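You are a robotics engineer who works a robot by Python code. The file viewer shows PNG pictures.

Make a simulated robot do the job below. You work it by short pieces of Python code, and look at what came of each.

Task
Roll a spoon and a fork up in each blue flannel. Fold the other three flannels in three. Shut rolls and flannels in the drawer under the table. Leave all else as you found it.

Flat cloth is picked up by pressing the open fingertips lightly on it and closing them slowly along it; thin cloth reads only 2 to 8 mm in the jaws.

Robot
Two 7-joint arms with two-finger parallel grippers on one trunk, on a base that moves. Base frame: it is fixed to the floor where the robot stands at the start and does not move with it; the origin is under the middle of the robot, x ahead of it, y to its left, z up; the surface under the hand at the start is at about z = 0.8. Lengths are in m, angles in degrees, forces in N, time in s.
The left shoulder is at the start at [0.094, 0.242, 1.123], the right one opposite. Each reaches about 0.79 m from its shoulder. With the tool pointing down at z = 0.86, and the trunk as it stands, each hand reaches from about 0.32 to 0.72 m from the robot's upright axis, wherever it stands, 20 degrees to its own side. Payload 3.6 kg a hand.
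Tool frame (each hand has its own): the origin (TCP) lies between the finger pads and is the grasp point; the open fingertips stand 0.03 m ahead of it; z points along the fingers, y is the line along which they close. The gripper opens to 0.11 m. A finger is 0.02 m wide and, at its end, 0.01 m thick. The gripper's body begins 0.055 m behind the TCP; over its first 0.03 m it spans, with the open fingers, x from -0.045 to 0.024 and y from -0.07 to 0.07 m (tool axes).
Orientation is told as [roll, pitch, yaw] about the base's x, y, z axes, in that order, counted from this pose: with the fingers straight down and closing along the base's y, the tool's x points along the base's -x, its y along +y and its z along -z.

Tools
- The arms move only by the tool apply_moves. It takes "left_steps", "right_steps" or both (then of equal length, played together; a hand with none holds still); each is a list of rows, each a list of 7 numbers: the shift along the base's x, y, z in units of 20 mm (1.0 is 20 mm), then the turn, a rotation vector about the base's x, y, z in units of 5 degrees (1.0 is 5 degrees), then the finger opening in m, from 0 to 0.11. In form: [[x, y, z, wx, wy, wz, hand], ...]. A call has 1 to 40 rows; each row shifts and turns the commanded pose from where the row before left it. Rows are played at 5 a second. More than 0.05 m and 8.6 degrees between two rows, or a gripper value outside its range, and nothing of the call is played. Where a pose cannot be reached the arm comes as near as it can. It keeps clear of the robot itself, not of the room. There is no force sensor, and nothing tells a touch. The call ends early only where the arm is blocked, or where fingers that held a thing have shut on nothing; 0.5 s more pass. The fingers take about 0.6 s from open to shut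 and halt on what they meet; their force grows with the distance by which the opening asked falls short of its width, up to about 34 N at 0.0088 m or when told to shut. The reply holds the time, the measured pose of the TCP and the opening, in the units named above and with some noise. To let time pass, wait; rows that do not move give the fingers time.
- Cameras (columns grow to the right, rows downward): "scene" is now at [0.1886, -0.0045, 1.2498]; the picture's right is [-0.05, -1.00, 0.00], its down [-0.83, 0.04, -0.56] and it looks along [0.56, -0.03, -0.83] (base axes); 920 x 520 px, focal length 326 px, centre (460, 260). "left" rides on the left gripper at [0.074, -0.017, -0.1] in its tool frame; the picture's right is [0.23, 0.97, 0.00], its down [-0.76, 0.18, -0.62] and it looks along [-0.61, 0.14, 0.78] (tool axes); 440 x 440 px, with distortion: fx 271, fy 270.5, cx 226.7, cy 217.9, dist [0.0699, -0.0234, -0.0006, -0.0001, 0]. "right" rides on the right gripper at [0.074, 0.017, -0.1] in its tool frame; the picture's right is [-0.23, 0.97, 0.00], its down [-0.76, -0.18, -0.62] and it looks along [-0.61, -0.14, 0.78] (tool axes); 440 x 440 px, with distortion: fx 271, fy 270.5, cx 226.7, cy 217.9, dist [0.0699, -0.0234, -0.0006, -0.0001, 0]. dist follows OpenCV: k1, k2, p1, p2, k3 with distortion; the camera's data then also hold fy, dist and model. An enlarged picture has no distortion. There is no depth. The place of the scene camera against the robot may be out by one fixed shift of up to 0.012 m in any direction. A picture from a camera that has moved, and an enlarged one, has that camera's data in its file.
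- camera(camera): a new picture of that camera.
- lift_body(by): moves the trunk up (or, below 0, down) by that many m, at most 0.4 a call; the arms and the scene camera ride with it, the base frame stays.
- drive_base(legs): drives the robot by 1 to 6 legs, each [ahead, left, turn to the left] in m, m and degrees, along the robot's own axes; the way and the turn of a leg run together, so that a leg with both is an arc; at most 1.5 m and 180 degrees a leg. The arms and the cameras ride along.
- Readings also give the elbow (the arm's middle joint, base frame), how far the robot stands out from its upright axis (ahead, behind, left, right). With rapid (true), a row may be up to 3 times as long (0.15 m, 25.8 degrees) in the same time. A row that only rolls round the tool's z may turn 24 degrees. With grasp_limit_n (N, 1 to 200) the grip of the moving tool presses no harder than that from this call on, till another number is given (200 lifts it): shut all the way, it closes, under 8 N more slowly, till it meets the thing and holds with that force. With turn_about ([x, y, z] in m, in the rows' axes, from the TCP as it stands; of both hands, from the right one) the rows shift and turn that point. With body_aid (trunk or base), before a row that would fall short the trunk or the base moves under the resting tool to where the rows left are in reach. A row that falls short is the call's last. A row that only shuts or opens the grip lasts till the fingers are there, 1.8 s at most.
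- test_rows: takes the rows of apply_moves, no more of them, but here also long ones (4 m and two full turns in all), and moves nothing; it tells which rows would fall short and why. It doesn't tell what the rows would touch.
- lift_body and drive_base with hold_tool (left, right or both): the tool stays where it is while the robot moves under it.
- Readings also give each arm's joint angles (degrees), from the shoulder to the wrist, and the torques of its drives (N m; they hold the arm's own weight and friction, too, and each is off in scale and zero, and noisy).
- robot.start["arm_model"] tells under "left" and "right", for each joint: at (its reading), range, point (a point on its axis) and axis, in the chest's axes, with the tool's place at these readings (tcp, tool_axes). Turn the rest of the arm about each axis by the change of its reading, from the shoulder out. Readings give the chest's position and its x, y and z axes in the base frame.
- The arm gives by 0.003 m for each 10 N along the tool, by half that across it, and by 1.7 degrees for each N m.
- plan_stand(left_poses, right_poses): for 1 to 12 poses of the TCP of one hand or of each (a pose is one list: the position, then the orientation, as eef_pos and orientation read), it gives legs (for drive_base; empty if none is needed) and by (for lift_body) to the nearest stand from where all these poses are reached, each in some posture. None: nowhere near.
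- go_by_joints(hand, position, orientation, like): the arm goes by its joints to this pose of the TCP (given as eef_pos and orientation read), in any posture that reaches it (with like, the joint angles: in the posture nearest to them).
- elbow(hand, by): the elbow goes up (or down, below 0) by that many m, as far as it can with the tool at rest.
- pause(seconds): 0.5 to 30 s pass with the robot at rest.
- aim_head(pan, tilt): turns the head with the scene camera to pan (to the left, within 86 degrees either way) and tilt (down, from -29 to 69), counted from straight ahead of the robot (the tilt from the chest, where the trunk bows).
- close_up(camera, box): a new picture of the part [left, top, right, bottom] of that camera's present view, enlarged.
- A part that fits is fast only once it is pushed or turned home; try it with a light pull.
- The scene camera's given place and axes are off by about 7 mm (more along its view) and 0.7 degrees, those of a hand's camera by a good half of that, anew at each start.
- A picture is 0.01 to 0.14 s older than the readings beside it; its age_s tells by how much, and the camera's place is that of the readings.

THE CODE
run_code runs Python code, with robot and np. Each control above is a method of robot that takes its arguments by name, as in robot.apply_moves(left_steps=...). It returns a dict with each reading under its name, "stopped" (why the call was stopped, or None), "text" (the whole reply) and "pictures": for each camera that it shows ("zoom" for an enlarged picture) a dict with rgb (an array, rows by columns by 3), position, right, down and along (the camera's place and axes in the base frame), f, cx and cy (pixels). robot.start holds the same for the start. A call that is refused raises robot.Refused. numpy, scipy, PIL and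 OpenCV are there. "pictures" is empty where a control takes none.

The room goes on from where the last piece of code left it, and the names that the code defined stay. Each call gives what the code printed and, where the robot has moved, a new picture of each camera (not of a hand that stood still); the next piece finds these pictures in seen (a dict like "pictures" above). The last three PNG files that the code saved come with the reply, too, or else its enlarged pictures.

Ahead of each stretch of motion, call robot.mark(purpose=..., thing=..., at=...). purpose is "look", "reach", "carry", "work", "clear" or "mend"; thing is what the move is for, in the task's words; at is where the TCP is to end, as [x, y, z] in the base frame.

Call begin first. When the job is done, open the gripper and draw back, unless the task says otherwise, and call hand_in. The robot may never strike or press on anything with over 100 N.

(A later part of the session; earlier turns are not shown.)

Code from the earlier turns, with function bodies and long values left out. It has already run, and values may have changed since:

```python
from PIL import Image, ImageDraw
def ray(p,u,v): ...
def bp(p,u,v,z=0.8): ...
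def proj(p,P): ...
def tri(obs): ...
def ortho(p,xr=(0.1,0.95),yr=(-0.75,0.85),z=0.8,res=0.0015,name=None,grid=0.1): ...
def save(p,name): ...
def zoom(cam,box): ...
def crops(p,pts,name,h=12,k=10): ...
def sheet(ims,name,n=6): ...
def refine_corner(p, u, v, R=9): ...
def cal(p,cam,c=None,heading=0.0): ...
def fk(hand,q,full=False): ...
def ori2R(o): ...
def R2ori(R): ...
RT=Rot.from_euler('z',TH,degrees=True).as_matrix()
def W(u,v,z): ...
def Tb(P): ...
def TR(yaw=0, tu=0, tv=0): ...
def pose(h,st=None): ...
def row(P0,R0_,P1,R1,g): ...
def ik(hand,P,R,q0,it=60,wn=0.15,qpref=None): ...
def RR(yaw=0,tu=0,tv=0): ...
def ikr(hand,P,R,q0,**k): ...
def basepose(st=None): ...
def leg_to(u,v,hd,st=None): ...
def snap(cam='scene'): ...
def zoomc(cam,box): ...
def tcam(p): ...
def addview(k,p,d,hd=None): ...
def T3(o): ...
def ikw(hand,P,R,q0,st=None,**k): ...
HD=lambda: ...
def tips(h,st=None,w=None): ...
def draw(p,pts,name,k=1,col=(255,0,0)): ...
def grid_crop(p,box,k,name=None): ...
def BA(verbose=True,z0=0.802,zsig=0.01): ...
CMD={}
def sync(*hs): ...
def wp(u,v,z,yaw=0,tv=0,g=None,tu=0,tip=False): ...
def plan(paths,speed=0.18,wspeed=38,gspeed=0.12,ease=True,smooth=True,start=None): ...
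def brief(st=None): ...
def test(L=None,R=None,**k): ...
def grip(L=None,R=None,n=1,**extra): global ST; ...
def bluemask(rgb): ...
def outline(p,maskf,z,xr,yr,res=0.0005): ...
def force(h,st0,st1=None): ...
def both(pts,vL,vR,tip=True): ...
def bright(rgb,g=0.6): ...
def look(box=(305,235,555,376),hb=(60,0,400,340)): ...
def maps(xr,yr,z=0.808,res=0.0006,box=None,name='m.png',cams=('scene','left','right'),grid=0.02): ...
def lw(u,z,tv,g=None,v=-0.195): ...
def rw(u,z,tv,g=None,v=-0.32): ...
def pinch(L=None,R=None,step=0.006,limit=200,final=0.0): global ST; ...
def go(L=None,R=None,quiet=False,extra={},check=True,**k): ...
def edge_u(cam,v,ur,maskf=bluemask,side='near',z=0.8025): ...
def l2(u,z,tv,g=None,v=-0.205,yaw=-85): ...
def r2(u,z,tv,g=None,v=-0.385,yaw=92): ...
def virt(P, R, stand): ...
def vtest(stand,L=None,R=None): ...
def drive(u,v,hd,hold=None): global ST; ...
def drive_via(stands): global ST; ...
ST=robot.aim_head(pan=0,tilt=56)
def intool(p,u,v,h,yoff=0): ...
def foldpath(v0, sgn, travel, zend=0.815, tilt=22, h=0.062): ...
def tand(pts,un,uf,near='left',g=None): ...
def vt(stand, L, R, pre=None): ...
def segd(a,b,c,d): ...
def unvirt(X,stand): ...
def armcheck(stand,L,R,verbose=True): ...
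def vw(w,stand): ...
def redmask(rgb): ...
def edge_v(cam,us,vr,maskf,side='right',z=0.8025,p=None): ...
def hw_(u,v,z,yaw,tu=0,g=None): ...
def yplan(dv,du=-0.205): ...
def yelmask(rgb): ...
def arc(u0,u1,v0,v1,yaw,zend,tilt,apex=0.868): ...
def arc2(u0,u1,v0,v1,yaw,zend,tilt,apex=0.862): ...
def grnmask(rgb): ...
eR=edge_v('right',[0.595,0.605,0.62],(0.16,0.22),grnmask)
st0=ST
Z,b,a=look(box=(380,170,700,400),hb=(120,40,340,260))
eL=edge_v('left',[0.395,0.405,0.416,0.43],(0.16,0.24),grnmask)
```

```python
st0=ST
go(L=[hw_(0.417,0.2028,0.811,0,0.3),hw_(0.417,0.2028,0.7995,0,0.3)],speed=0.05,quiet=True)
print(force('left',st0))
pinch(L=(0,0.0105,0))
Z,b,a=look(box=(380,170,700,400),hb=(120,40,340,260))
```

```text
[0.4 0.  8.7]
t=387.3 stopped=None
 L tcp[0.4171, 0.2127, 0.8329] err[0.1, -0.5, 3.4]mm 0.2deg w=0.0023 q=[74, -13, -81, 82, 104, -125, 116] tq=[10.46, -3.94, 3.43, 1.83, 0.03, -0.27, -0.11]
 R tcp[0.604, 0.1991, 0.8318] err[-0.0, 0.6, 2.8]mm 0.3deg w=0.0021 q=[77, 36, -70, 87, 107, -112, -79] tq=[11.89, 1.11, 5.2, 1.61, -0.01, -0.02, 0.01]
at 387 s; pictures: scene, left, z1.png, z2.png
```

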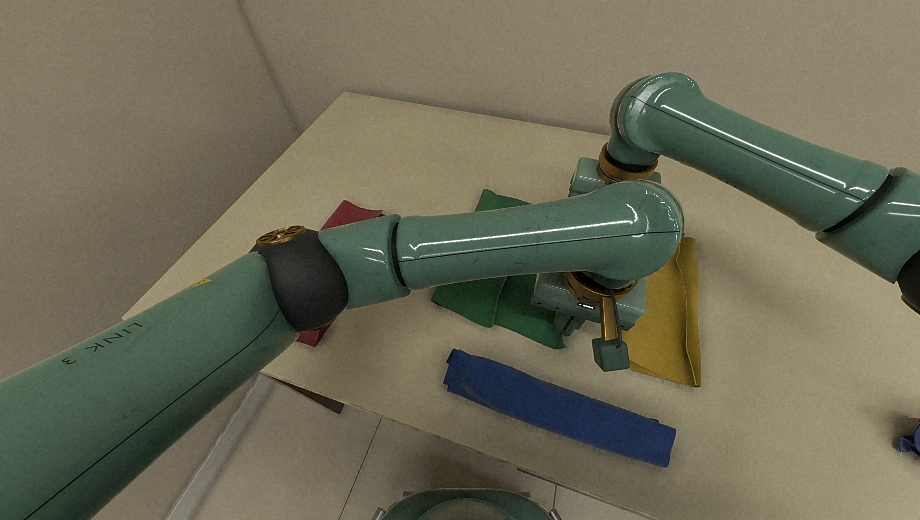

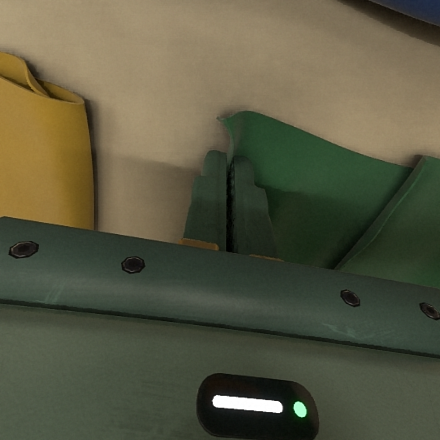

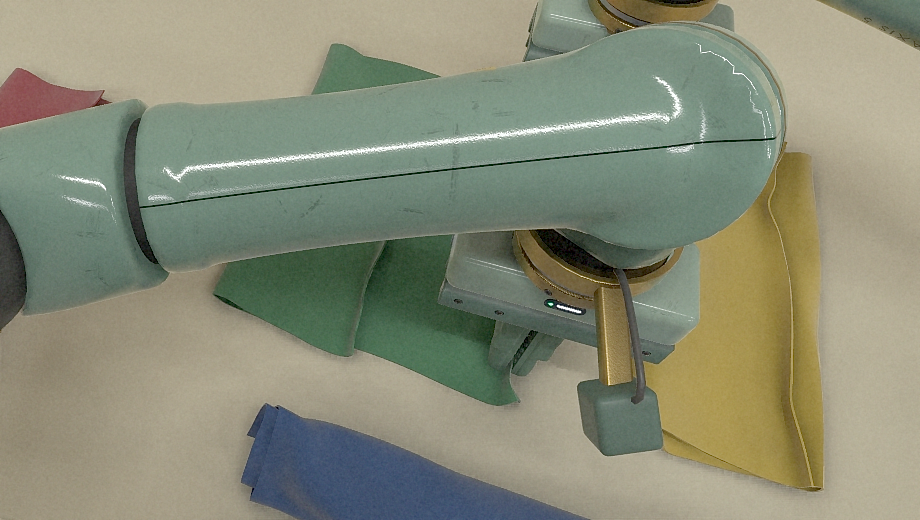

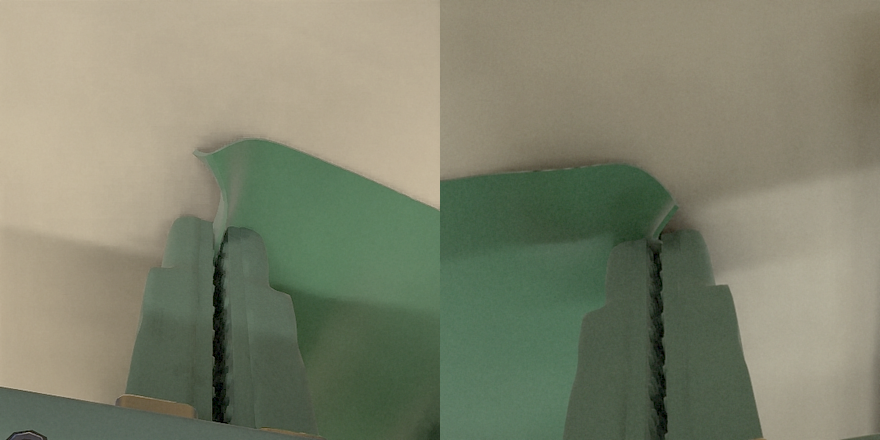

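```python
An,Af=[Tb(bp(Z,*uv,z)) for uv,z in(((214,294),0.806),((332,44),0.809))];print(An,Af)
vLe=An[1]-0.005-0.026;vRe=Af[1]-0.004-0.026
robot.mark(purpose='work',thing='green flannel',at=W(0.52,0.39,0.845).tolist())
go(L=[hw_(0.418,0.221,0.824,0,-2),hw_(0.421,0.25,0.856,0,-10)],R=[hw_(0.605,0.207,0.824,180,-2),hw_(0.608,0.236,0.856,180,-10)],speed=0.1,quiet=True)
u0,v0,h0=basepose();drive(u0+0.004,v0+0.08,h0);brief()
L=[hw_(0.429,vLe-0.02,0.842,0,-24),hw_(0.430,vLe,0.820,0,-32)];R=[hw_(0.615,vRe-0.02,0.842,180,-24),hw_(0.616,vRe,0.820,180,-32)]
t=test(L=L,R=R,speed=0.08)
if 'every row is in reach' in t: go(L=L,R=R,speed=0.08)
Z,b,a=look(box=(380,170,700,400))
```

```text
[0.407 0.407 0.806] [0.65  0.396 0.809]
stopped None base [ 0.013  0.309 18.   ]
t=389.9 stopped=None
 L tcp[0.4263, 0.333, 0.8862] err[0.0, 0.0, 0.0]mm 0.0deg w=0.0023 q=[76, -2, -72, 95, 110, -124, 114] tq=[13.57, -3.79, 6.19, 2.43, 0.09, -0.05, -0.11]
 R tcp[0.6129, 0.3188, 0.8858] err[0.0, 0.0, 0.0]mm 0.0deg w=0.0021 q=[90, 25, -80, 78, 120, -127, -66] tq=[15.2, -0.24, 6.44, 1.91, -0.19, -0.09, -0.04]
6 rows: every row is in reach
t=391.7 stopped=None
 L tcp[0.4302, 0.393, 0.8451] err[0.2, 1.3, -0.3]mm 0.2deg w=0.0023 q=[55, 12, -54, 102, 102, -110, 87] tq=[12.92, -3.33, 4.84, 4.52, 0.36, 0.31, -0.09]
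 R tcp[0.6159, 0.3839, 0.8456] err[-0.1, 1.8, 0.2]mm 0.1deg w=0.0021 q=[90, -6, -91, 34, 118, -138, -71] tq=[17.0, -0.64, 3.16, 0.73, -0.29, -0.45, 0.05]
at 392 s; pictures: scene, right, left, z1.png, z2.png
```

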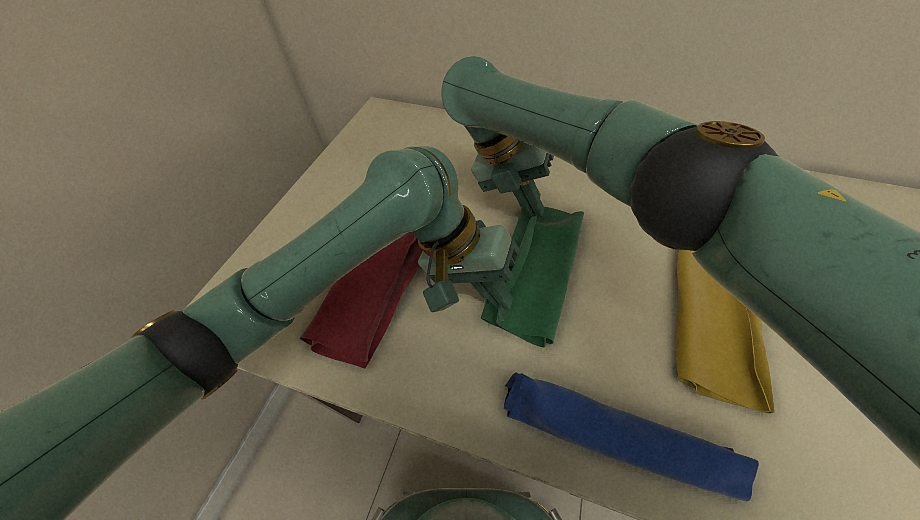

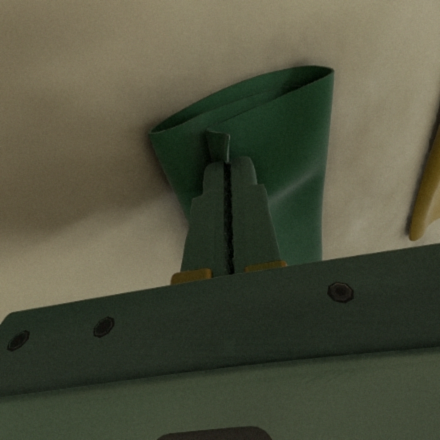

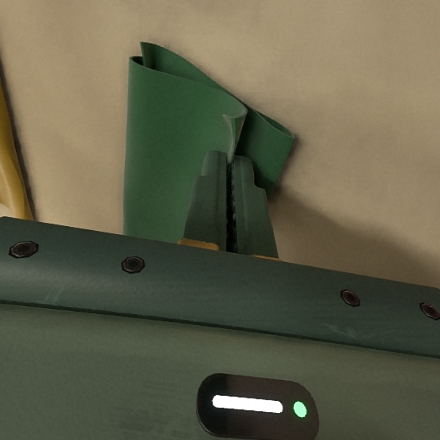

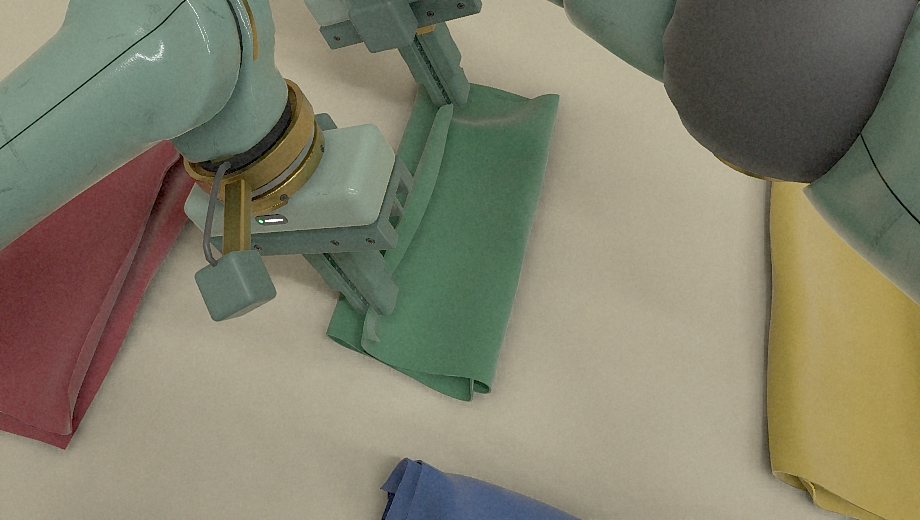

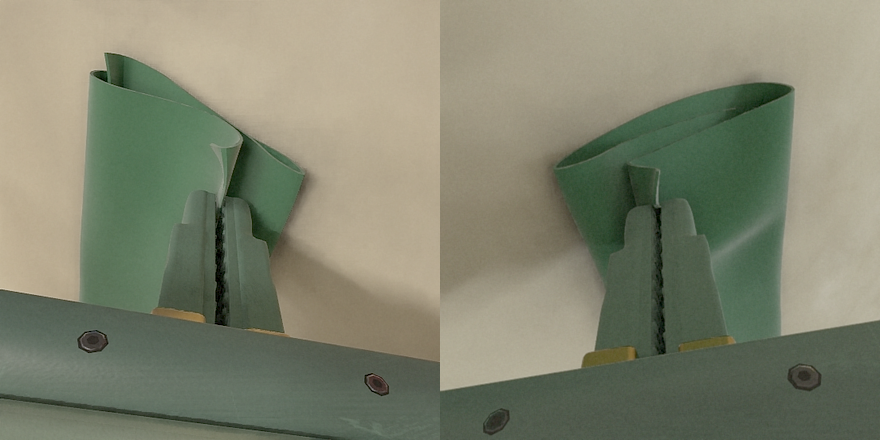

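```python
robot.mark(purpose='clear',thing='green flannel',at=W(0.52,0.44,0.88).tolist())
L=[hw_(0.428,vLe+0.008,0.8165,0,-14,0.022),hw_(0.423,vLe+0.036,0.814,0,-2,0.022),hw_(0.422,vLe+0.054,0.816,0,0,0.022),hw_(0.42,vLe+0.056,0.85,0,0,0.024)]
R=[hw_(0.617,vRe+0.008,0.8175,180,-14,0.022),hw_(0.62,vRe+0.036,0.815,180,-2,0.022),hw_(0.62,vRe+0.054,0.817,180,0,0.022),hw_(0.612,vRe+0.056,0.85,180,0,0.024)]
t=test(L=L,R=R,speed=0.05)
if 'every row is in reach' in t:
    grip(L=0.017,R=0.017)
    go(L=L,R=R,speed=[0.05,0.05,0.06,0.1],wspeed=35)
    Z,b,a=look(box=(420,170,660,380))
```

```text
11 rows: every row is in reach
t=392.5 stopped=None
 L tcp[0.4302, 0.3931, 0.845] err[0.2, 1.4, -0.4]mm 0.2deg w=0.0173 q=[55, 12, -54, 102, 102, -110, 87] tq=[12.16, -3.51, 5.15, 4.23, 0.32, 0.4, -0.16]
 R tcp[0.6155, 0.3841, 0.8458] err[-0.5, 2.0, 0.4]mm 0.4deg w=0.017 q=[90, -7, -91, 33, 118, -138, -70] tq=[16.46, -1.75, 3.24, 0.71, -0.3, -0.45, 0.02]
t=395.0 stopped=None
 L tcp[0.4197, 0.4329, 0.8798] err[-0.3, 1.0, -0.2]mm 0.3deg w=0.0232 q=[80, 12, -76, 104, 118, -131, 117] tq=[13.91, -2.58, 6.62, 1.91, 0.01, -0.03, -0.18]
 R tcp[0.6118, 0.4237, 0.8803] err[-0.2, 1.5, 0.3]mm 0.1deg w=0.023 q=[89, 11, -76, 63, 112, -116, -74] tq=[16.2, -0.44, 5.41, 2.02, 0.01, -0.02, 0.01]
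at 395 s; pictures: scene, right, left, z1.png, z2.png
```

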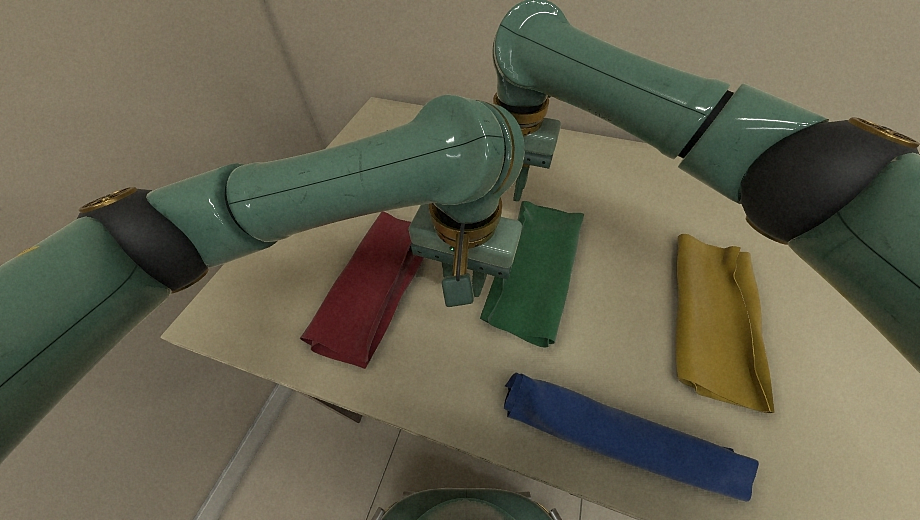

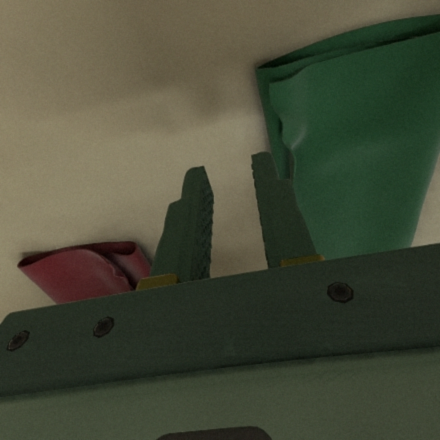

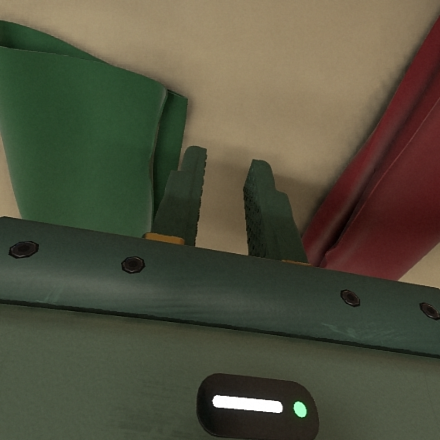

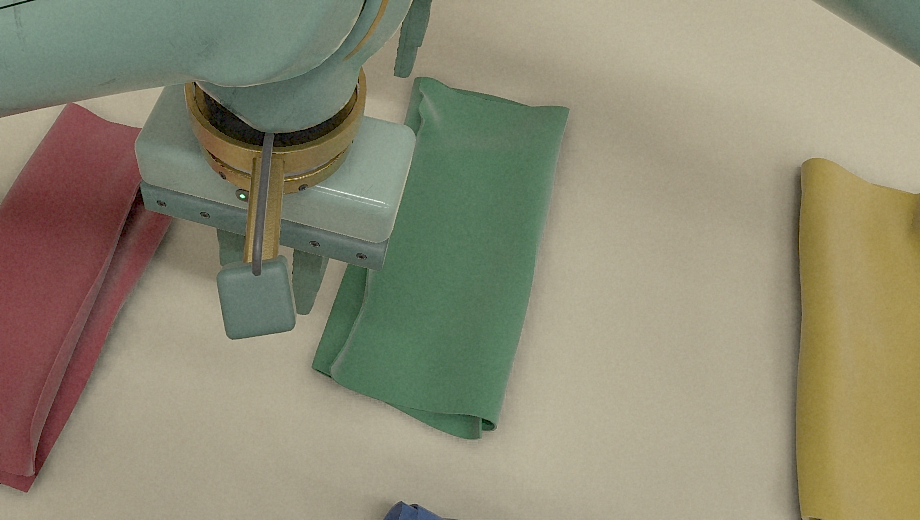

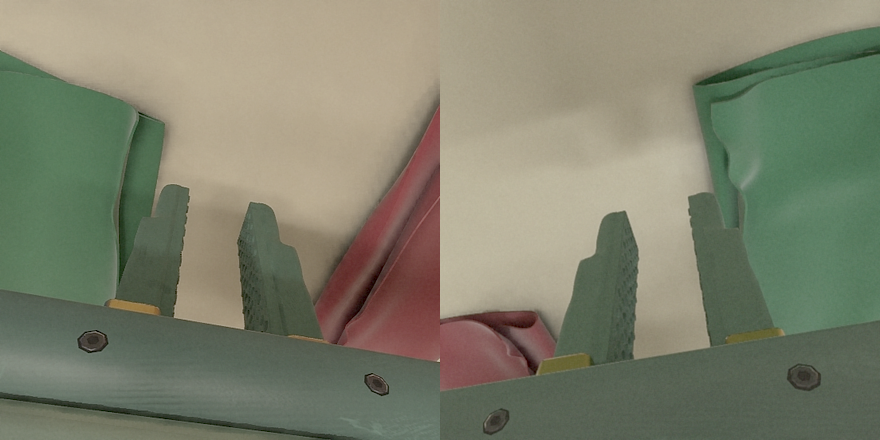

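```python
def uw(u,v,z,yaw,tv=0,g=None,tu=0): return wp(u,v,z,yaw,tv,g,tu,tip=True)
for S1 in[(0.0,0.44,-55),(0.005,0.43,-60),(0.005,0.42,-55)]:
    Lp=[uw(0.60,0.15,0.89,-90)]*5
    Rp=[uw(0.15,-0.15,0.86,90,-25),uw(0.205,-0.16,0.735,90,-25),uw(0.1,-0.16,0.735,90,-25),uw(-0.06,-0.16,0.735,90,-25),uw(-0.1,-0.16,0.85,90,-15)]
    print('open',end=' ');vt(S1,Lp,Rp)
    Lp=[uw(0.63,0.088,0.85,-90),uw(0.63,0.088,0.8,-90,5),uw(0.6,0.088,0.9,-90),uw(0.33,0.12,0.92,-45),uw(0.14,0.16,0.88,0),uw(0.14,0.16,0.71,0)]
    Rp=[uw(0.40,0.097,0.85,90),uw(0.40,0.097,0.8,90,-5),uw(0.41,0.097,0.9,90),uw(0.2,-0.02,0.92,135),uw(0.14,-0.04,0.88,180),uw(0.14,-0.06,0.71,180)]
    print('yellow',end=' ');vt(S1,Lp,Rp)
```

```text
open (0.0, 0.44, -55) every row is in reach
yellow (0.0, 0.44, -55) left hand would fall short: row 7 (row 7: joint 2, 7 at its end (1 is at the shoulder); short by 0.075 m and 0.0 degrees; the last pose is in reach with the trunk moved by -0.05 m; with body_aid the robot looks for a place from which the rows are in reach)
open (0.005, 0.43, -60) every row is in reach
yellow (0.005, 0.43, -60) left hand would fall short: row 7 (row 7: joint 2, 7 at its end (1 is at the shoulder); short by 0.097 m and 0.0 degrees; the last pose is in reach with the trunk moved by -0.05 m; with body_aid the robot looks for a place from which the rows are in reach)
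right hand would fall short: row 1, 2, 3, 4 (row 1: joint 2 at its end (1 is at the shoulder); short by 0.012 m and 0.0 degrees; another posture of the arm reaches
open (0.005, 0.42, -55) every row is in reach
yellow (0.005, 0.42, -55) left hand would fall short: row 7 (row 7: joint 2, 7 at its end (1 is at the shoulder); short by 0.103 m and 0.0 degrees; the last pose is in reach with the trunk moved by -0.05 m; with body_aid the robot looks for a place from which the rows are in reach)
at 395 s; pictures: scene
```

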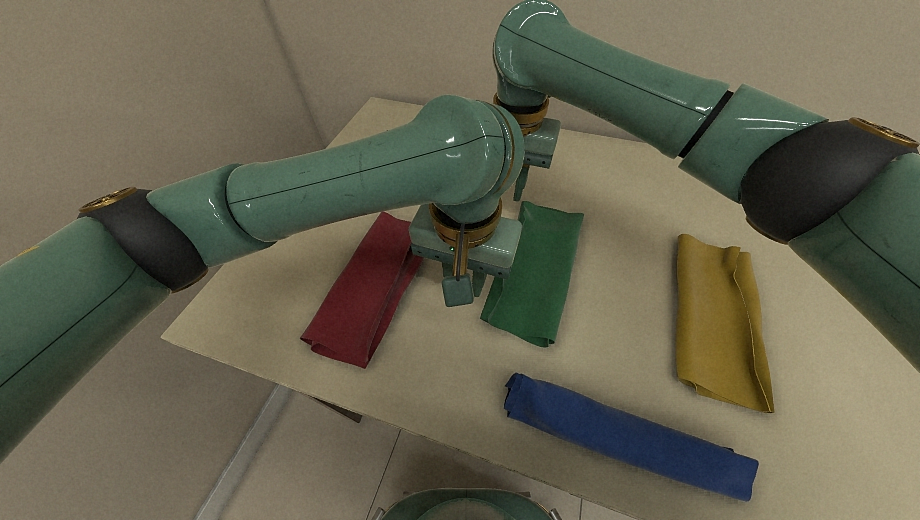

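```python
S1=(0.0,0.44,-55)
Lw=vw(uw(0.55,0.22,0.90,-150,0,0.03),S1);Rw=vw(uw(0.16,-0.12,0.885,100,-18,0.03),S1)
print(np.round(Tb(Lw[0]),3),np.round(Tb(Rw[0]),3))
Lp=[hw_(0.43,0.58,0.885,-35,0,0.03),Lw];Rp=[hw_(0.615,0.36,0.875,178,0,0.03),Rw]
t=test(L=Lp,R=Rp,speed=0.22,wspeed=42)
robot.mark(purpose='reach',thing='drawer',at=W(0.195,-0.16,0.762).tolist())
if 'every row is in reach' in t:
    go(L=Lp,R=Rp,speed=0.22,wspeed=42,quiet=True)
    print(ST['stands out'],np.round(Tb(ST['left_elbow']),3))
    drive(*S1);brief()
```

```text
[0.384 0.772 0.93 ] [0.593 0.291 0.914]
11 rows: every row is in reach
[0.61, 0.32, 0.57, 0.52] [0.118 0.852 1.033]
stopped None base [  0.001   0.44  -55.5  ]
t=401.3 stopped=None
 L tcp[0.5531, 0.2149, 0.93] err[0.0, 0.0, 0.0]mm 0.0deg w=0.0304 q=[69, 55, -46, 105, 130, -140, 0] tq=[11.77, 4.07, 6.89, 1.88, -0.09, 0.0, -0.21]
 R tcp[0.1518, -0.1225, 0.9141] err[0.0, 0.0, 0.0]mm 0.0deg w=0.0299 q=[79, 45, -64, 103, 109, -102, -71] tq=[13.45, 1.1, 6.67, 1.53, -0.07, 0.09, 0.06]
at 401 s; pictures: scene, right, left
```

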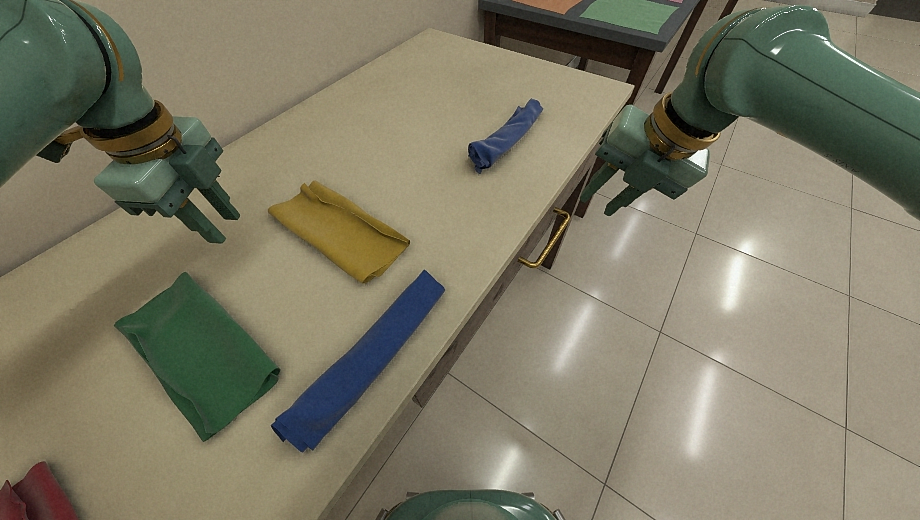

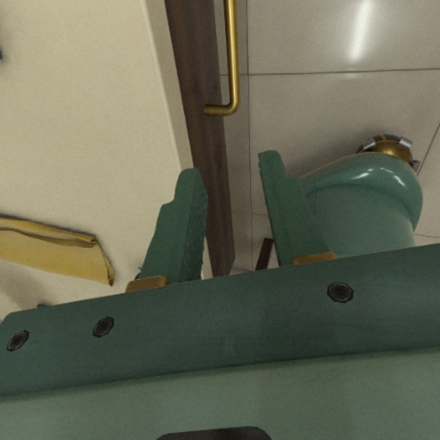

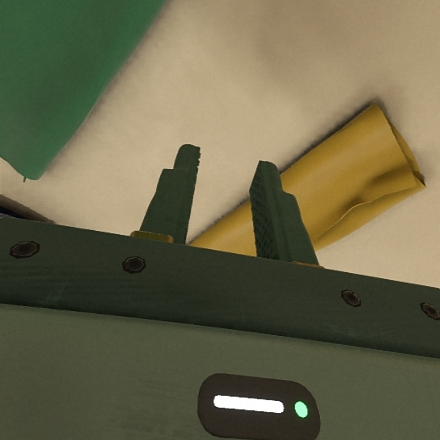

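```python
Z=zoomc('scene',(460,190,640,292));Image.fromarray(bright(Z['rgb'])).save('z1.png')
a=zoomc('right',(140,0,300,160));a2=zoomc('right',(170,190,290,310));Image.fromarray(bright(np.hstack([a['rgb'],a2['rgb']]))).save('z2.png')
Z2=zoomc('scene',(360,340,500,420));Image.fromarray(bright(Z2['rgb'])).save('z3.png')
```

```text
at 401 s; pictures: z1.png, z2.png, z3.png
```

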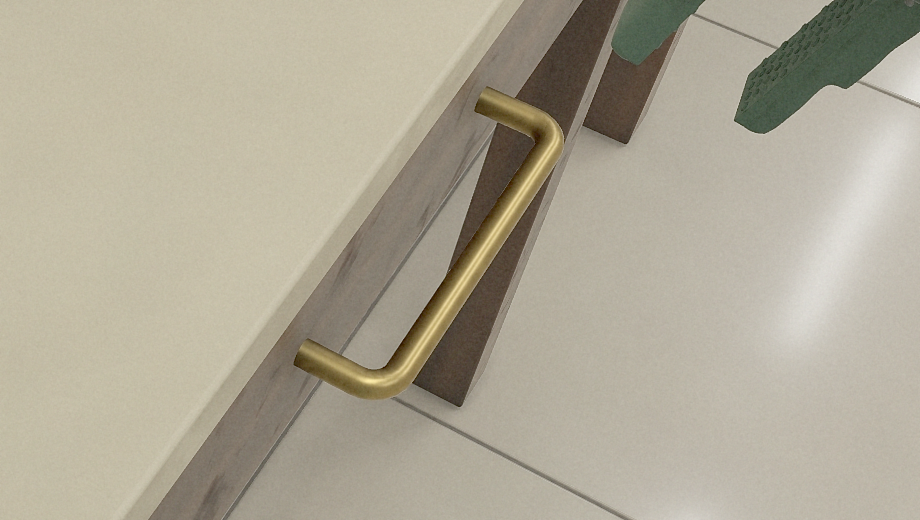

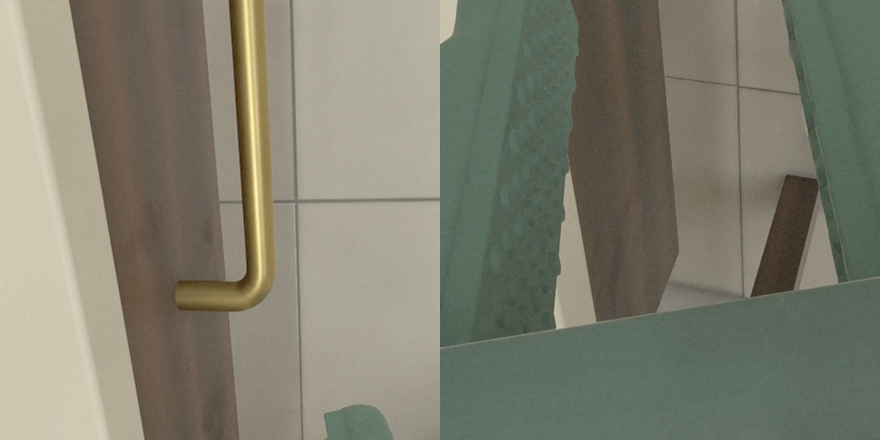

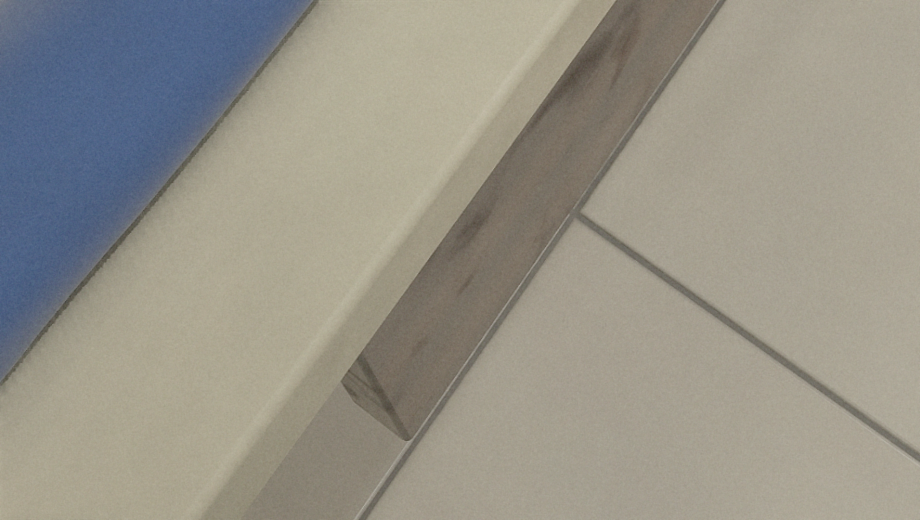

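```python
print('post root',T3([(Z,301,354),(a,178,295)]))
print('elbow of bar',T3([(Z,385,388),(a,255,296)]))
print('front lower-left corner',T3([(Z2,408,440),(a2,678-440,252)]))
for z in(0.715,0.72,0.725,0.73): print(z,[np.round(Tb(bp(Z,*uv,z)),4)[:2] for uv in((301,354),(482,100),(470,270))],np.round(Tb(bp(a,252,130,z)),4)[:2])
```

```text
post root (array([ 0.242, -0.1  ,  0.708]), [array([ -8.9, -10. ]), array([12.4,  1.4])])
elbow of bar (array([ 0.208, -0.102,  0.711]), [array([-10. ,  -9.4]), array([12.8,  1.2])])
front lower-left corner (array([0.244, 0.215, 0.641]), [array([-11.7, -12.3]), array([7.6, 0.8])])
0.715 [array([ 0.236, -0.093]), array([ 0.236, -0.25 ]), array([ 0.201, -0.165])] [ 0.21  -0.159]
0.72 [array([ 0.234, -0.089]), array([ 0.235, -0.245]), array([ 0.2  , -0.161])] [ 0.208 -0.16 ]
0.725 [array([ 0.233, -0.086]), array([ 0.234, -0.24 ]), array([ 0.199, -0.157])] [ 0.207 -0.16 ]
0.73 [array([ 0.232, -0.083]), array([ 0.233, -0.235]), array([ 0.198, -0.153])] [ 0.205 -0.161]
at 401 s; pictures: none, as the robot has not moved
```

```python
a_old=a
go(R=[uw(0.172,-0.15,0.83,94,-22,0.034),uw(0.186,-0.172,0.755,90,-25,0.034)],speed=0.15)
a=zoomc('right',(100,0,340,240));Image.fromarray(bright(a['rgb'])).save('z2.png')
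Z=zoomc('scene',(460,190,640,292));Image.fromarray(bright(Z['rgb'])).save('z1.png')
```

```text
t=402.8 stopped=None
 L tcp[0.5532, 0.215, 0.93] err[0.1, 0.1, 0.0]mm 0.1deg w=0.0304 q=[69, 55, -46, 105, 130, -140, 0] tq=[12.17, 3.45, 6.67, 1.64, -0.03, -0.09, -0.18]
 R tcp[0.1735, -0.1724, 0.7818] err[0.2, -0.4, -0.4]mm 0.1deg w=0.0329 q=[63, 38, -59, 82, 92, -78, -90] tq=[13.26, 2.91, 6.39, 3.64, 0.01, 0.4, 0.06]
at 403 s; pictures: scene, right, z2.png, z1.png
```

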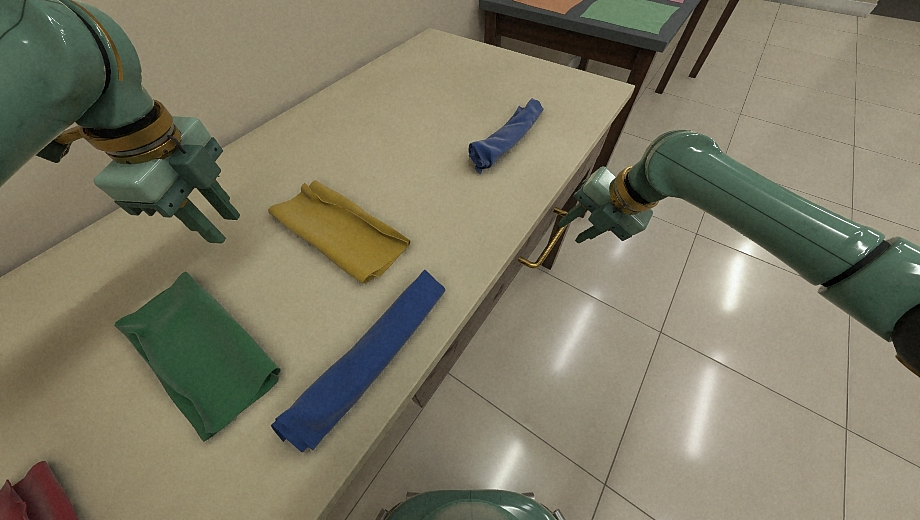

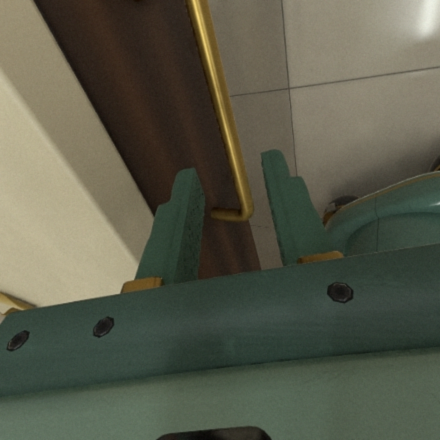

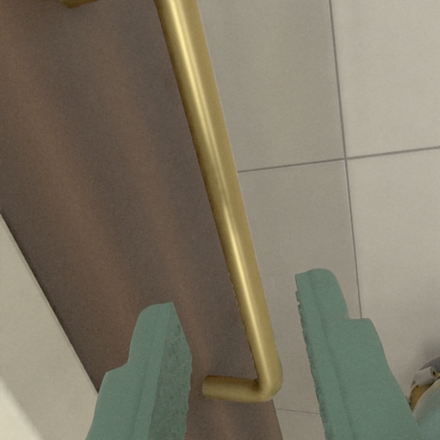

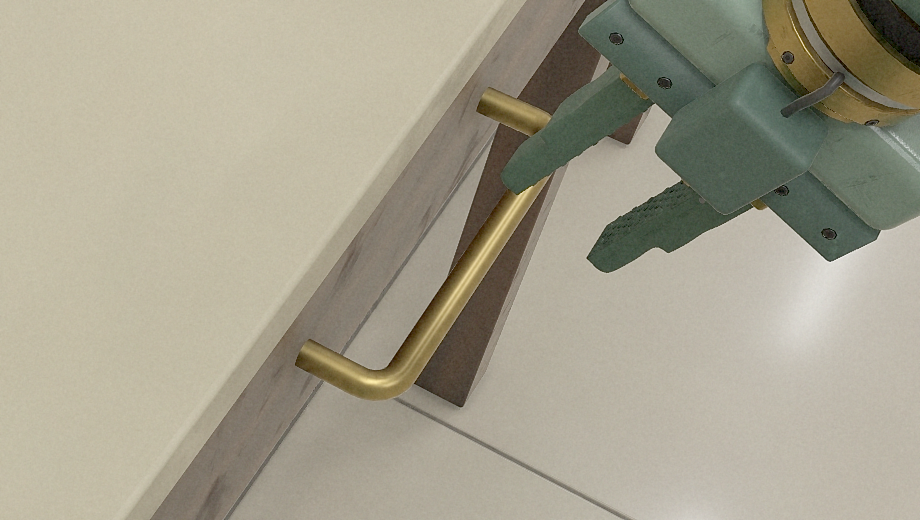

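```python
print('post root',T3([(a_old,178,295),(a,204,386)]))
print('elbow',T3([(a_old,255,296),(a,267,390)]))
for z in(0.705,0.71,0.715,0.72): print(z,np.round(Tb(bp(a,218,170,z)),4)[:2],np.round(Tb(bp(a,180,20,z)),4)[:2],np.round(Tb(bp(a_old,252,130,z)),4)[:2], 'dia',np.round(np.linalg.norm(bp(a,198,174,z)-bp(a,237,166,z)),4))
```

```text
post root (array([ 0.25 , -0.098,  0.702]), [array([2.4, 1.3]), array([-2.1, -0.8])])
elbow (array([ 0.216, -0.098,  0.7  ]), [array([2.7, 1.1]), array([-2.4, -0.8])])
0.705 [ 0.209 -0.199] [ 0.21  -0.241] [ 0.213 -0.158] dia 0.0155
0.71 [ 0.207 -0.201] [ 0.207 -0.241] [ 0.211 -0.159] dia 0.015
0.715 [ 0.204 -0.202] [ 0.204 -0.241] [ 0.21  -0.159] dia 0.0145
0.72 [ 0.201 -0.204] [ 0.201 -0.241] [ 0.208 -0.16 ] dia 0.014
at 403 s; pictures: none, as the robot has not moved
```

```python
Rp=[uw(0.186,-0.173,0.731,90,-45,0.032),uw(0.208,-0.173,0.709,90,-45,0.032)]
test(R=Rp+[uw(0.223,-0.173,0.694,90,-45,0.03),uw(0.1,-0.173,0.694,90,-45,0.03),uw(-0.05,-0.173,0.694,90,-45,0.03)])
go(R=Rp,speed=0.08)
a=zoomc('right',(100,40,340,280));Image.fromarray(bright(a['rgb'])).save('z2.png')
Z=zoomc('scene',(480,190,660,292));Image.fromarray(bright(Z['rgb'])).save('z1.png')
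```

```text
13 rows: every row is in reach
t=404.5 stopped=None
 L tcp[0.5532, 0.2149, 0.93] err[0.1, -0.0, 0.0]mm 0.0deg w=0.0304 q=[69, 55, -46, 105, 130, -140, 0] tq=[12.2, 3.61, 6.6, 1.65, -0.02, -0.09, -0.17]
 R tcp[0.1876, -0.1736, 0.7298] err[0.8, -0.6, -0.4]mm 0.1deg w=0.0329 q=[49, 36, -49, 74, 94, -53, -120] tq=[12.43, 3.84, 5.34, 4.81, 0.21, 0.55, 0.08]
at 404 s; pictures: scene, right, z2.png, z1.png
```

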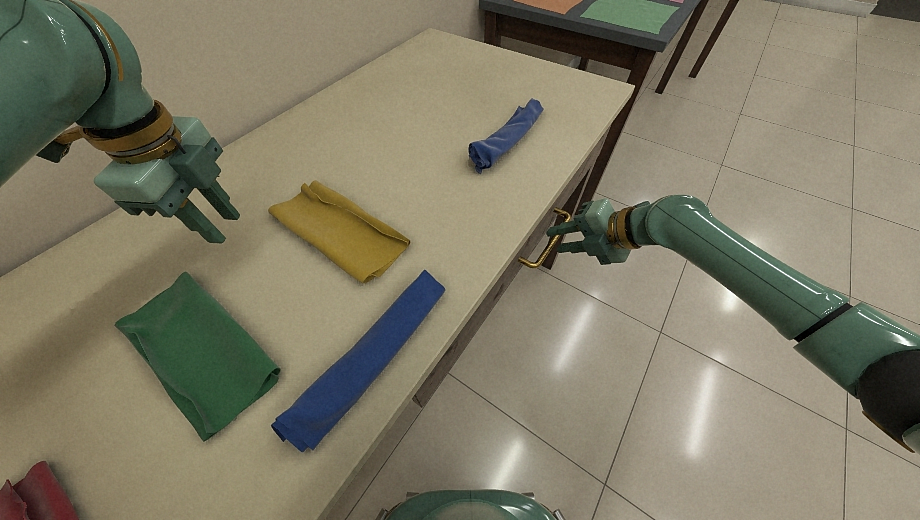

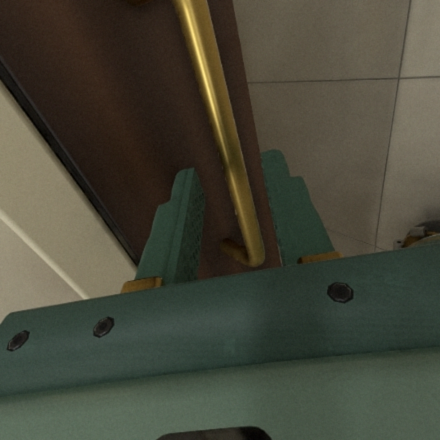

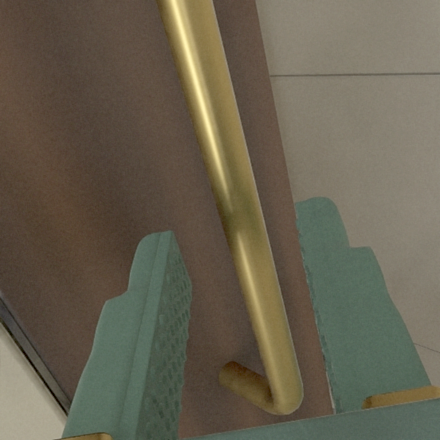

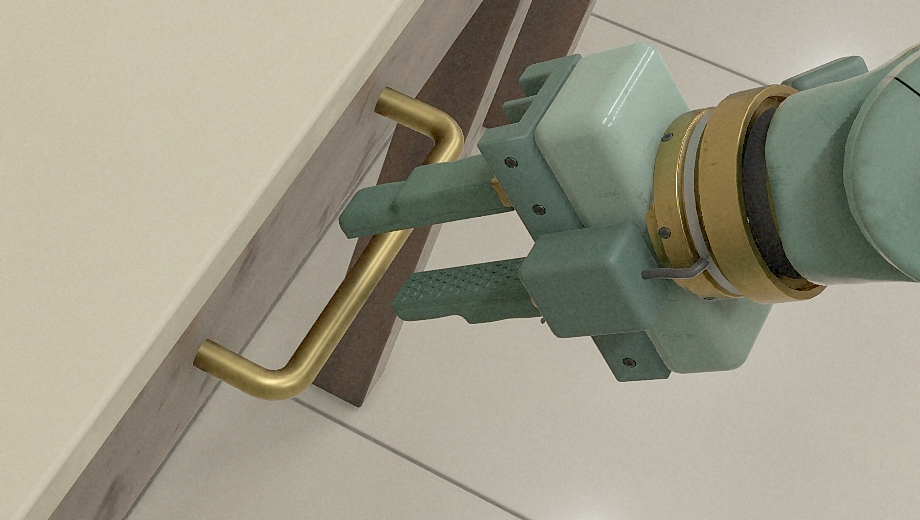

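```python
for z in(0.70,0.705,0.71): print(z,np.round(Tb(bp(a,240,228,z)),4)[:2],np.round(Tb(bp(a,187,10,z)),4)[:2])
st0=ST
go(R=[uw(0.2215,-0.173,0.6945,90,-45,0.029)],speed=0.05,quiet=True)
print(force('right',st0))
grip(R=0.0)
print(force('right',st0))
Z=zoomc('scene',(480,190,660,292));Image.fromarray(bright(Z['rgb'])).save('z1.png')
```

```text
0.7 [ 0.217 -0.174] [ 0.216 -0.232]
0.705 [ 0.211 -0.178] [ 0.21  -0.232]
0.71 [ 0.204 -0.182] [ 0.204 -0.233]
[-1.7  0.5  1.3]
t=406.0 stopped=None
 L tcp[0.5532, 0.2148, 0.9298] err[0.1, -0.1, -0.2]mm 0.1deg w=0.0304 q=[69, 55, -46, 105, 130, -140, 0] tq=[12.64, 4.03, 6.59, 1.76, 0.01, -0.13, -0.18]
 R tcp[0.2009, -0.1731, 0.7147] err[0.6, -0.1, -1.0]mm 0.5deg w=0.0117 q=[50, 32, -50, 70, 93, -52, -122] tq=[13.9, 1.59, 6.09, 4.85, 0.76, 0.87, 0.26]
[-2.6 -0.7 -1.6]
at 406 s; pictures: scene, right, z1.png
```

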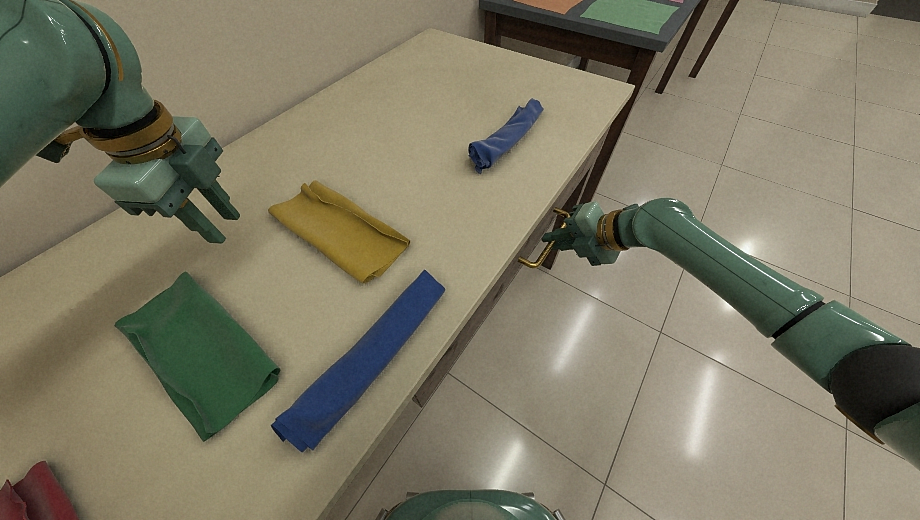

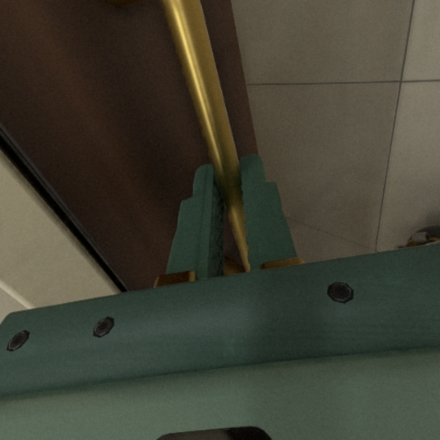

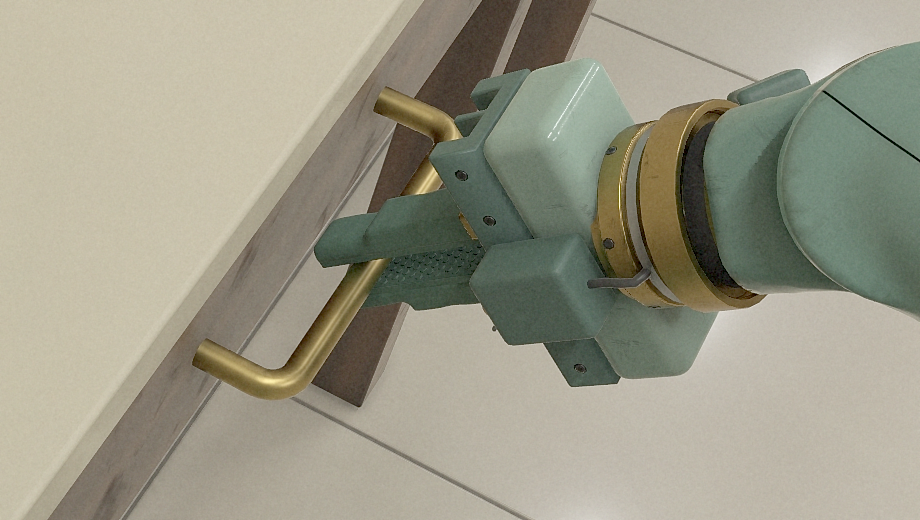

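```python
robot.mark(purpose='work',thing='drawer',at=W(-0.06,-0.173,0.7157).tolist())
go(R=[uw(0.1915,-0.173,0.6945,90,-45)],speed=0.04)
F=force('right',st0);print(F)
if np.linalg.norm(F)<30:
    go(R=[uw(0.0515,-0.173,0.6945,90,-45)],speed=0.1)
    print(force('right',st0))
```

```text
t=407.3 stopped=None
 L tcp[0.5536, 0.2148, 0.9298] err[0.5, -0.1, -0.2]mm 0.1deg w=0.0304 q=[69, 55, -46, 105, 130, -140, 0] tq=[11.86, 3.29, 6.63, 1.56, -0.08, -0.09, -0.17]
 R tcp[0.1722, -0.1731, 0.7148] err[1.9, -0.1, -0.9]mm 0.6deg w=0.0117 q=[47, 37, -48, 74, 95, -52, -124] tq=[12.14, 4.61, 5.99, 4.49, 0.66, 0.57, 0.39]
[ 2.4 -1.6 -3.3]
t=409.3 stopped=None
 L tcp[0.5533, 0.215, 0.9299] err[0.2, 0.2, -0.1]mm 0.1deg w=0.0304 q=[69, 55, -46, 105, 130, -140, 0] tq=[11.89, 3.24, 6.75, 1.79, -0.07, -0.08, -0.17]
 R tcp[0.0316, -0.173, 0.7147] err[1.3, 0.0, -1.0]mm 0.6deg w=0.0117 q=[32, 56, -40, 85, 111, -49, -139] tq=[10.48, 9.93, 8.24, 3.75, 0.88, 1.07, 0.43]
[  8.2  -0.1 -10.5]
at 409 s; pictures: scene, right
```

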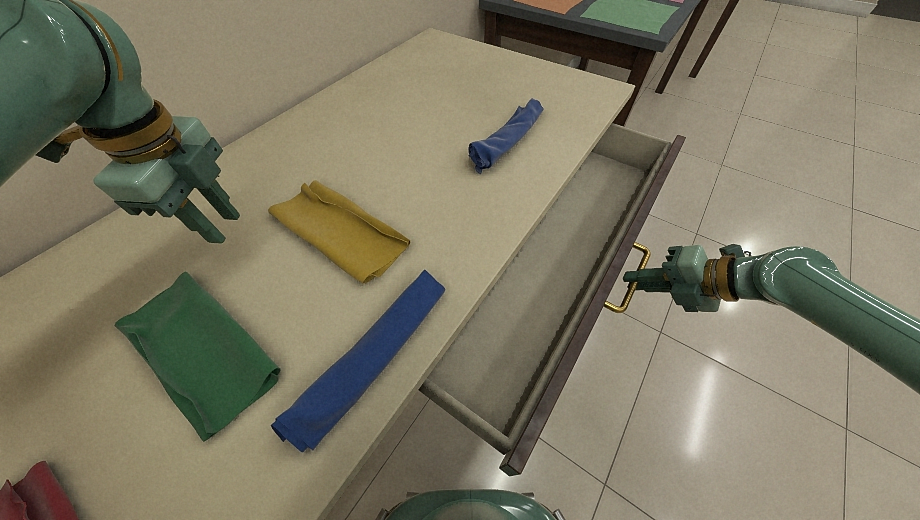

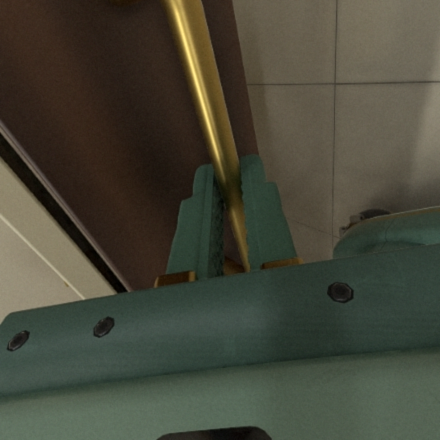

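```python
Z=zoomc('scene',(400,340,620,490));Image.fromarray(bright(Z['rgb'])).save('z1.png')
Z2=zoomc('scene',(560,100,720,210));Image.fromarray(bright(Z2['rgb'])).save('z2.png')
l=snap('right');
```

```text
at 409 s; pictures: z1.png, z2.png
```

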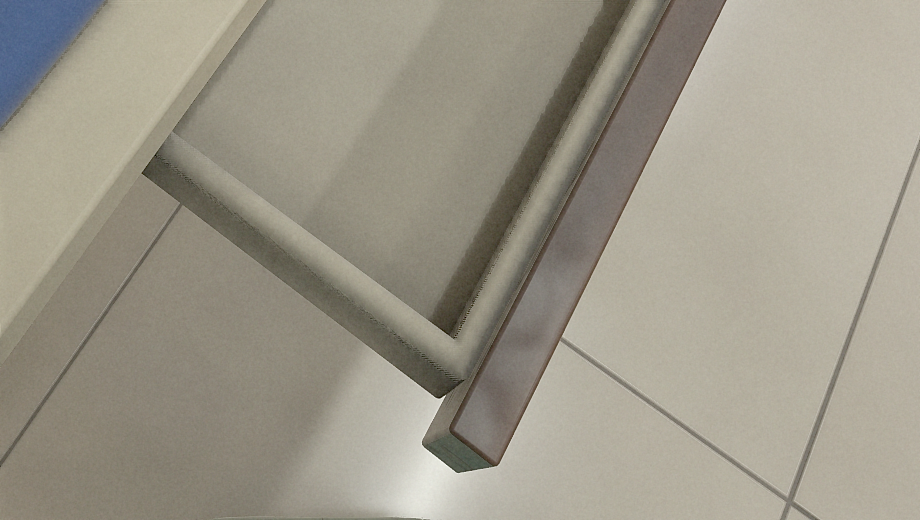

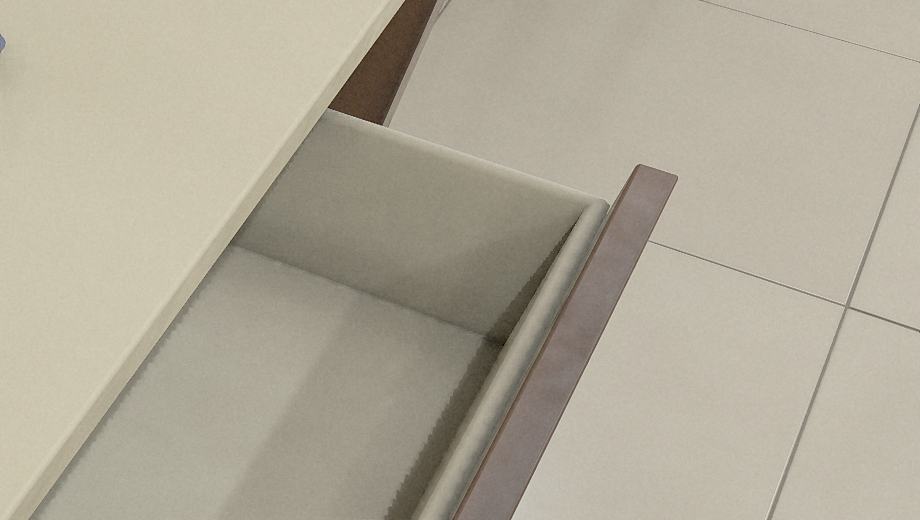

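```python
def bpv(p,x,y,v):
    d=RT.T@ray(p,x,y);o=Tb(p['position']);return np.round(o+d*(v-o[1])/d[1],4)
def bpu(p,x,y,u):
    d=RT.T@ray(p,x,y);o=Tb(p['position']);return np.round(o+d*(u-o[0])/d[0],4)
B=Tb(bp(Z,459,472,0.641));print('bottom',B)
print('top',bpv(Z,497,463,B[1]),bpu(Z,497,463,B[0]))
for zt in(0.765,0.772): print(zt,'panel',[np.round(Tb(bp(p,*uv,zt)),4)[:2] for p,uv in((Z,(497,463)),(Z,(452,433)),(Z2,(677,177)),(Z2,(638,165)))])
for zr in(0.745,0.755): 
    pts=[Tb(bp(p,*uv,zr)) for p,uv in((Z,(452,340)),(Z,(172,132)),(Z2,(588,204)),(Z2,(330,118)))]
    print(zr,'inner rim',[np.round(x,4)[:2] for x in pts],'floor',bpv(Z2,503,345,pts[2][1]),bpv(Z2,233,246,pts[3][1]))
print('table edge',[np.round(Tb(bp(p,*uv,0.8)),4)[:2] for p,uv in((Z,(130,150)),(Z2,(200,250)))])
```

```text
bottom [0.07  0.215 0.641]
top [0.071 0.215 0.768] [0.07  0.214 0.76 ]
0.765 panel [array([0.071, 0.214]), array([0.088, 0.216]), array([ 0.073, -0.576]), array([ 0.091, -0.576])]
0.772 panel [array([0.071, 0.215]), array([0.088, 0.216]), array([ 0.074, -0.564]), array([ 0.092, -0.563])]
0.745 inner rim [array([0.102, 0.188]), array([0.237, 0.188]), array([ 0.102, -0.565]), array([ 0.235, -0.565])] floor [ 0.103 -0.565  0.654] [ 0.259 -0.565  0.654]
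0.755 inner rim [array([0.102, 0.189]), array([0.235, 0.189]), array([ 0.102, -0.548]), array([ 0.233, -0.548])] floor [ 0.103 -0.548  0.666] [ 0.256 -0.548  0.666]
table edge [array([0.233, 0.21 ]), array([ 0.234, -0.347])]
at 409 s; pictures: none, as the robot has not moved
```

```python
def pullto(D,speed):
    go(R=[uw(0.2215-D,-0.173,0.6945,90,-45)],speed=speed,quiet=True)
    e=Tb(pose('right')[0]-CMD['right'][0])*1e3;print(D,np.round(e,1),ST['right_grip_width']);return e[0]
test(R=[uw(0.2215-0.35,-0.173,0.6945,90,-45)])
pullto(0.25,0.1)
Z=zoomc('scene',(400,100,800,520));Image.fromarray(bright(Z['rgb'])).save('z1.png')
```

```text
6 rows: every row is in reach
0.25 [ 2.2 -0.1 -1.3] 0.0117
at 411 s; pictures: scene, right, z1.png
```

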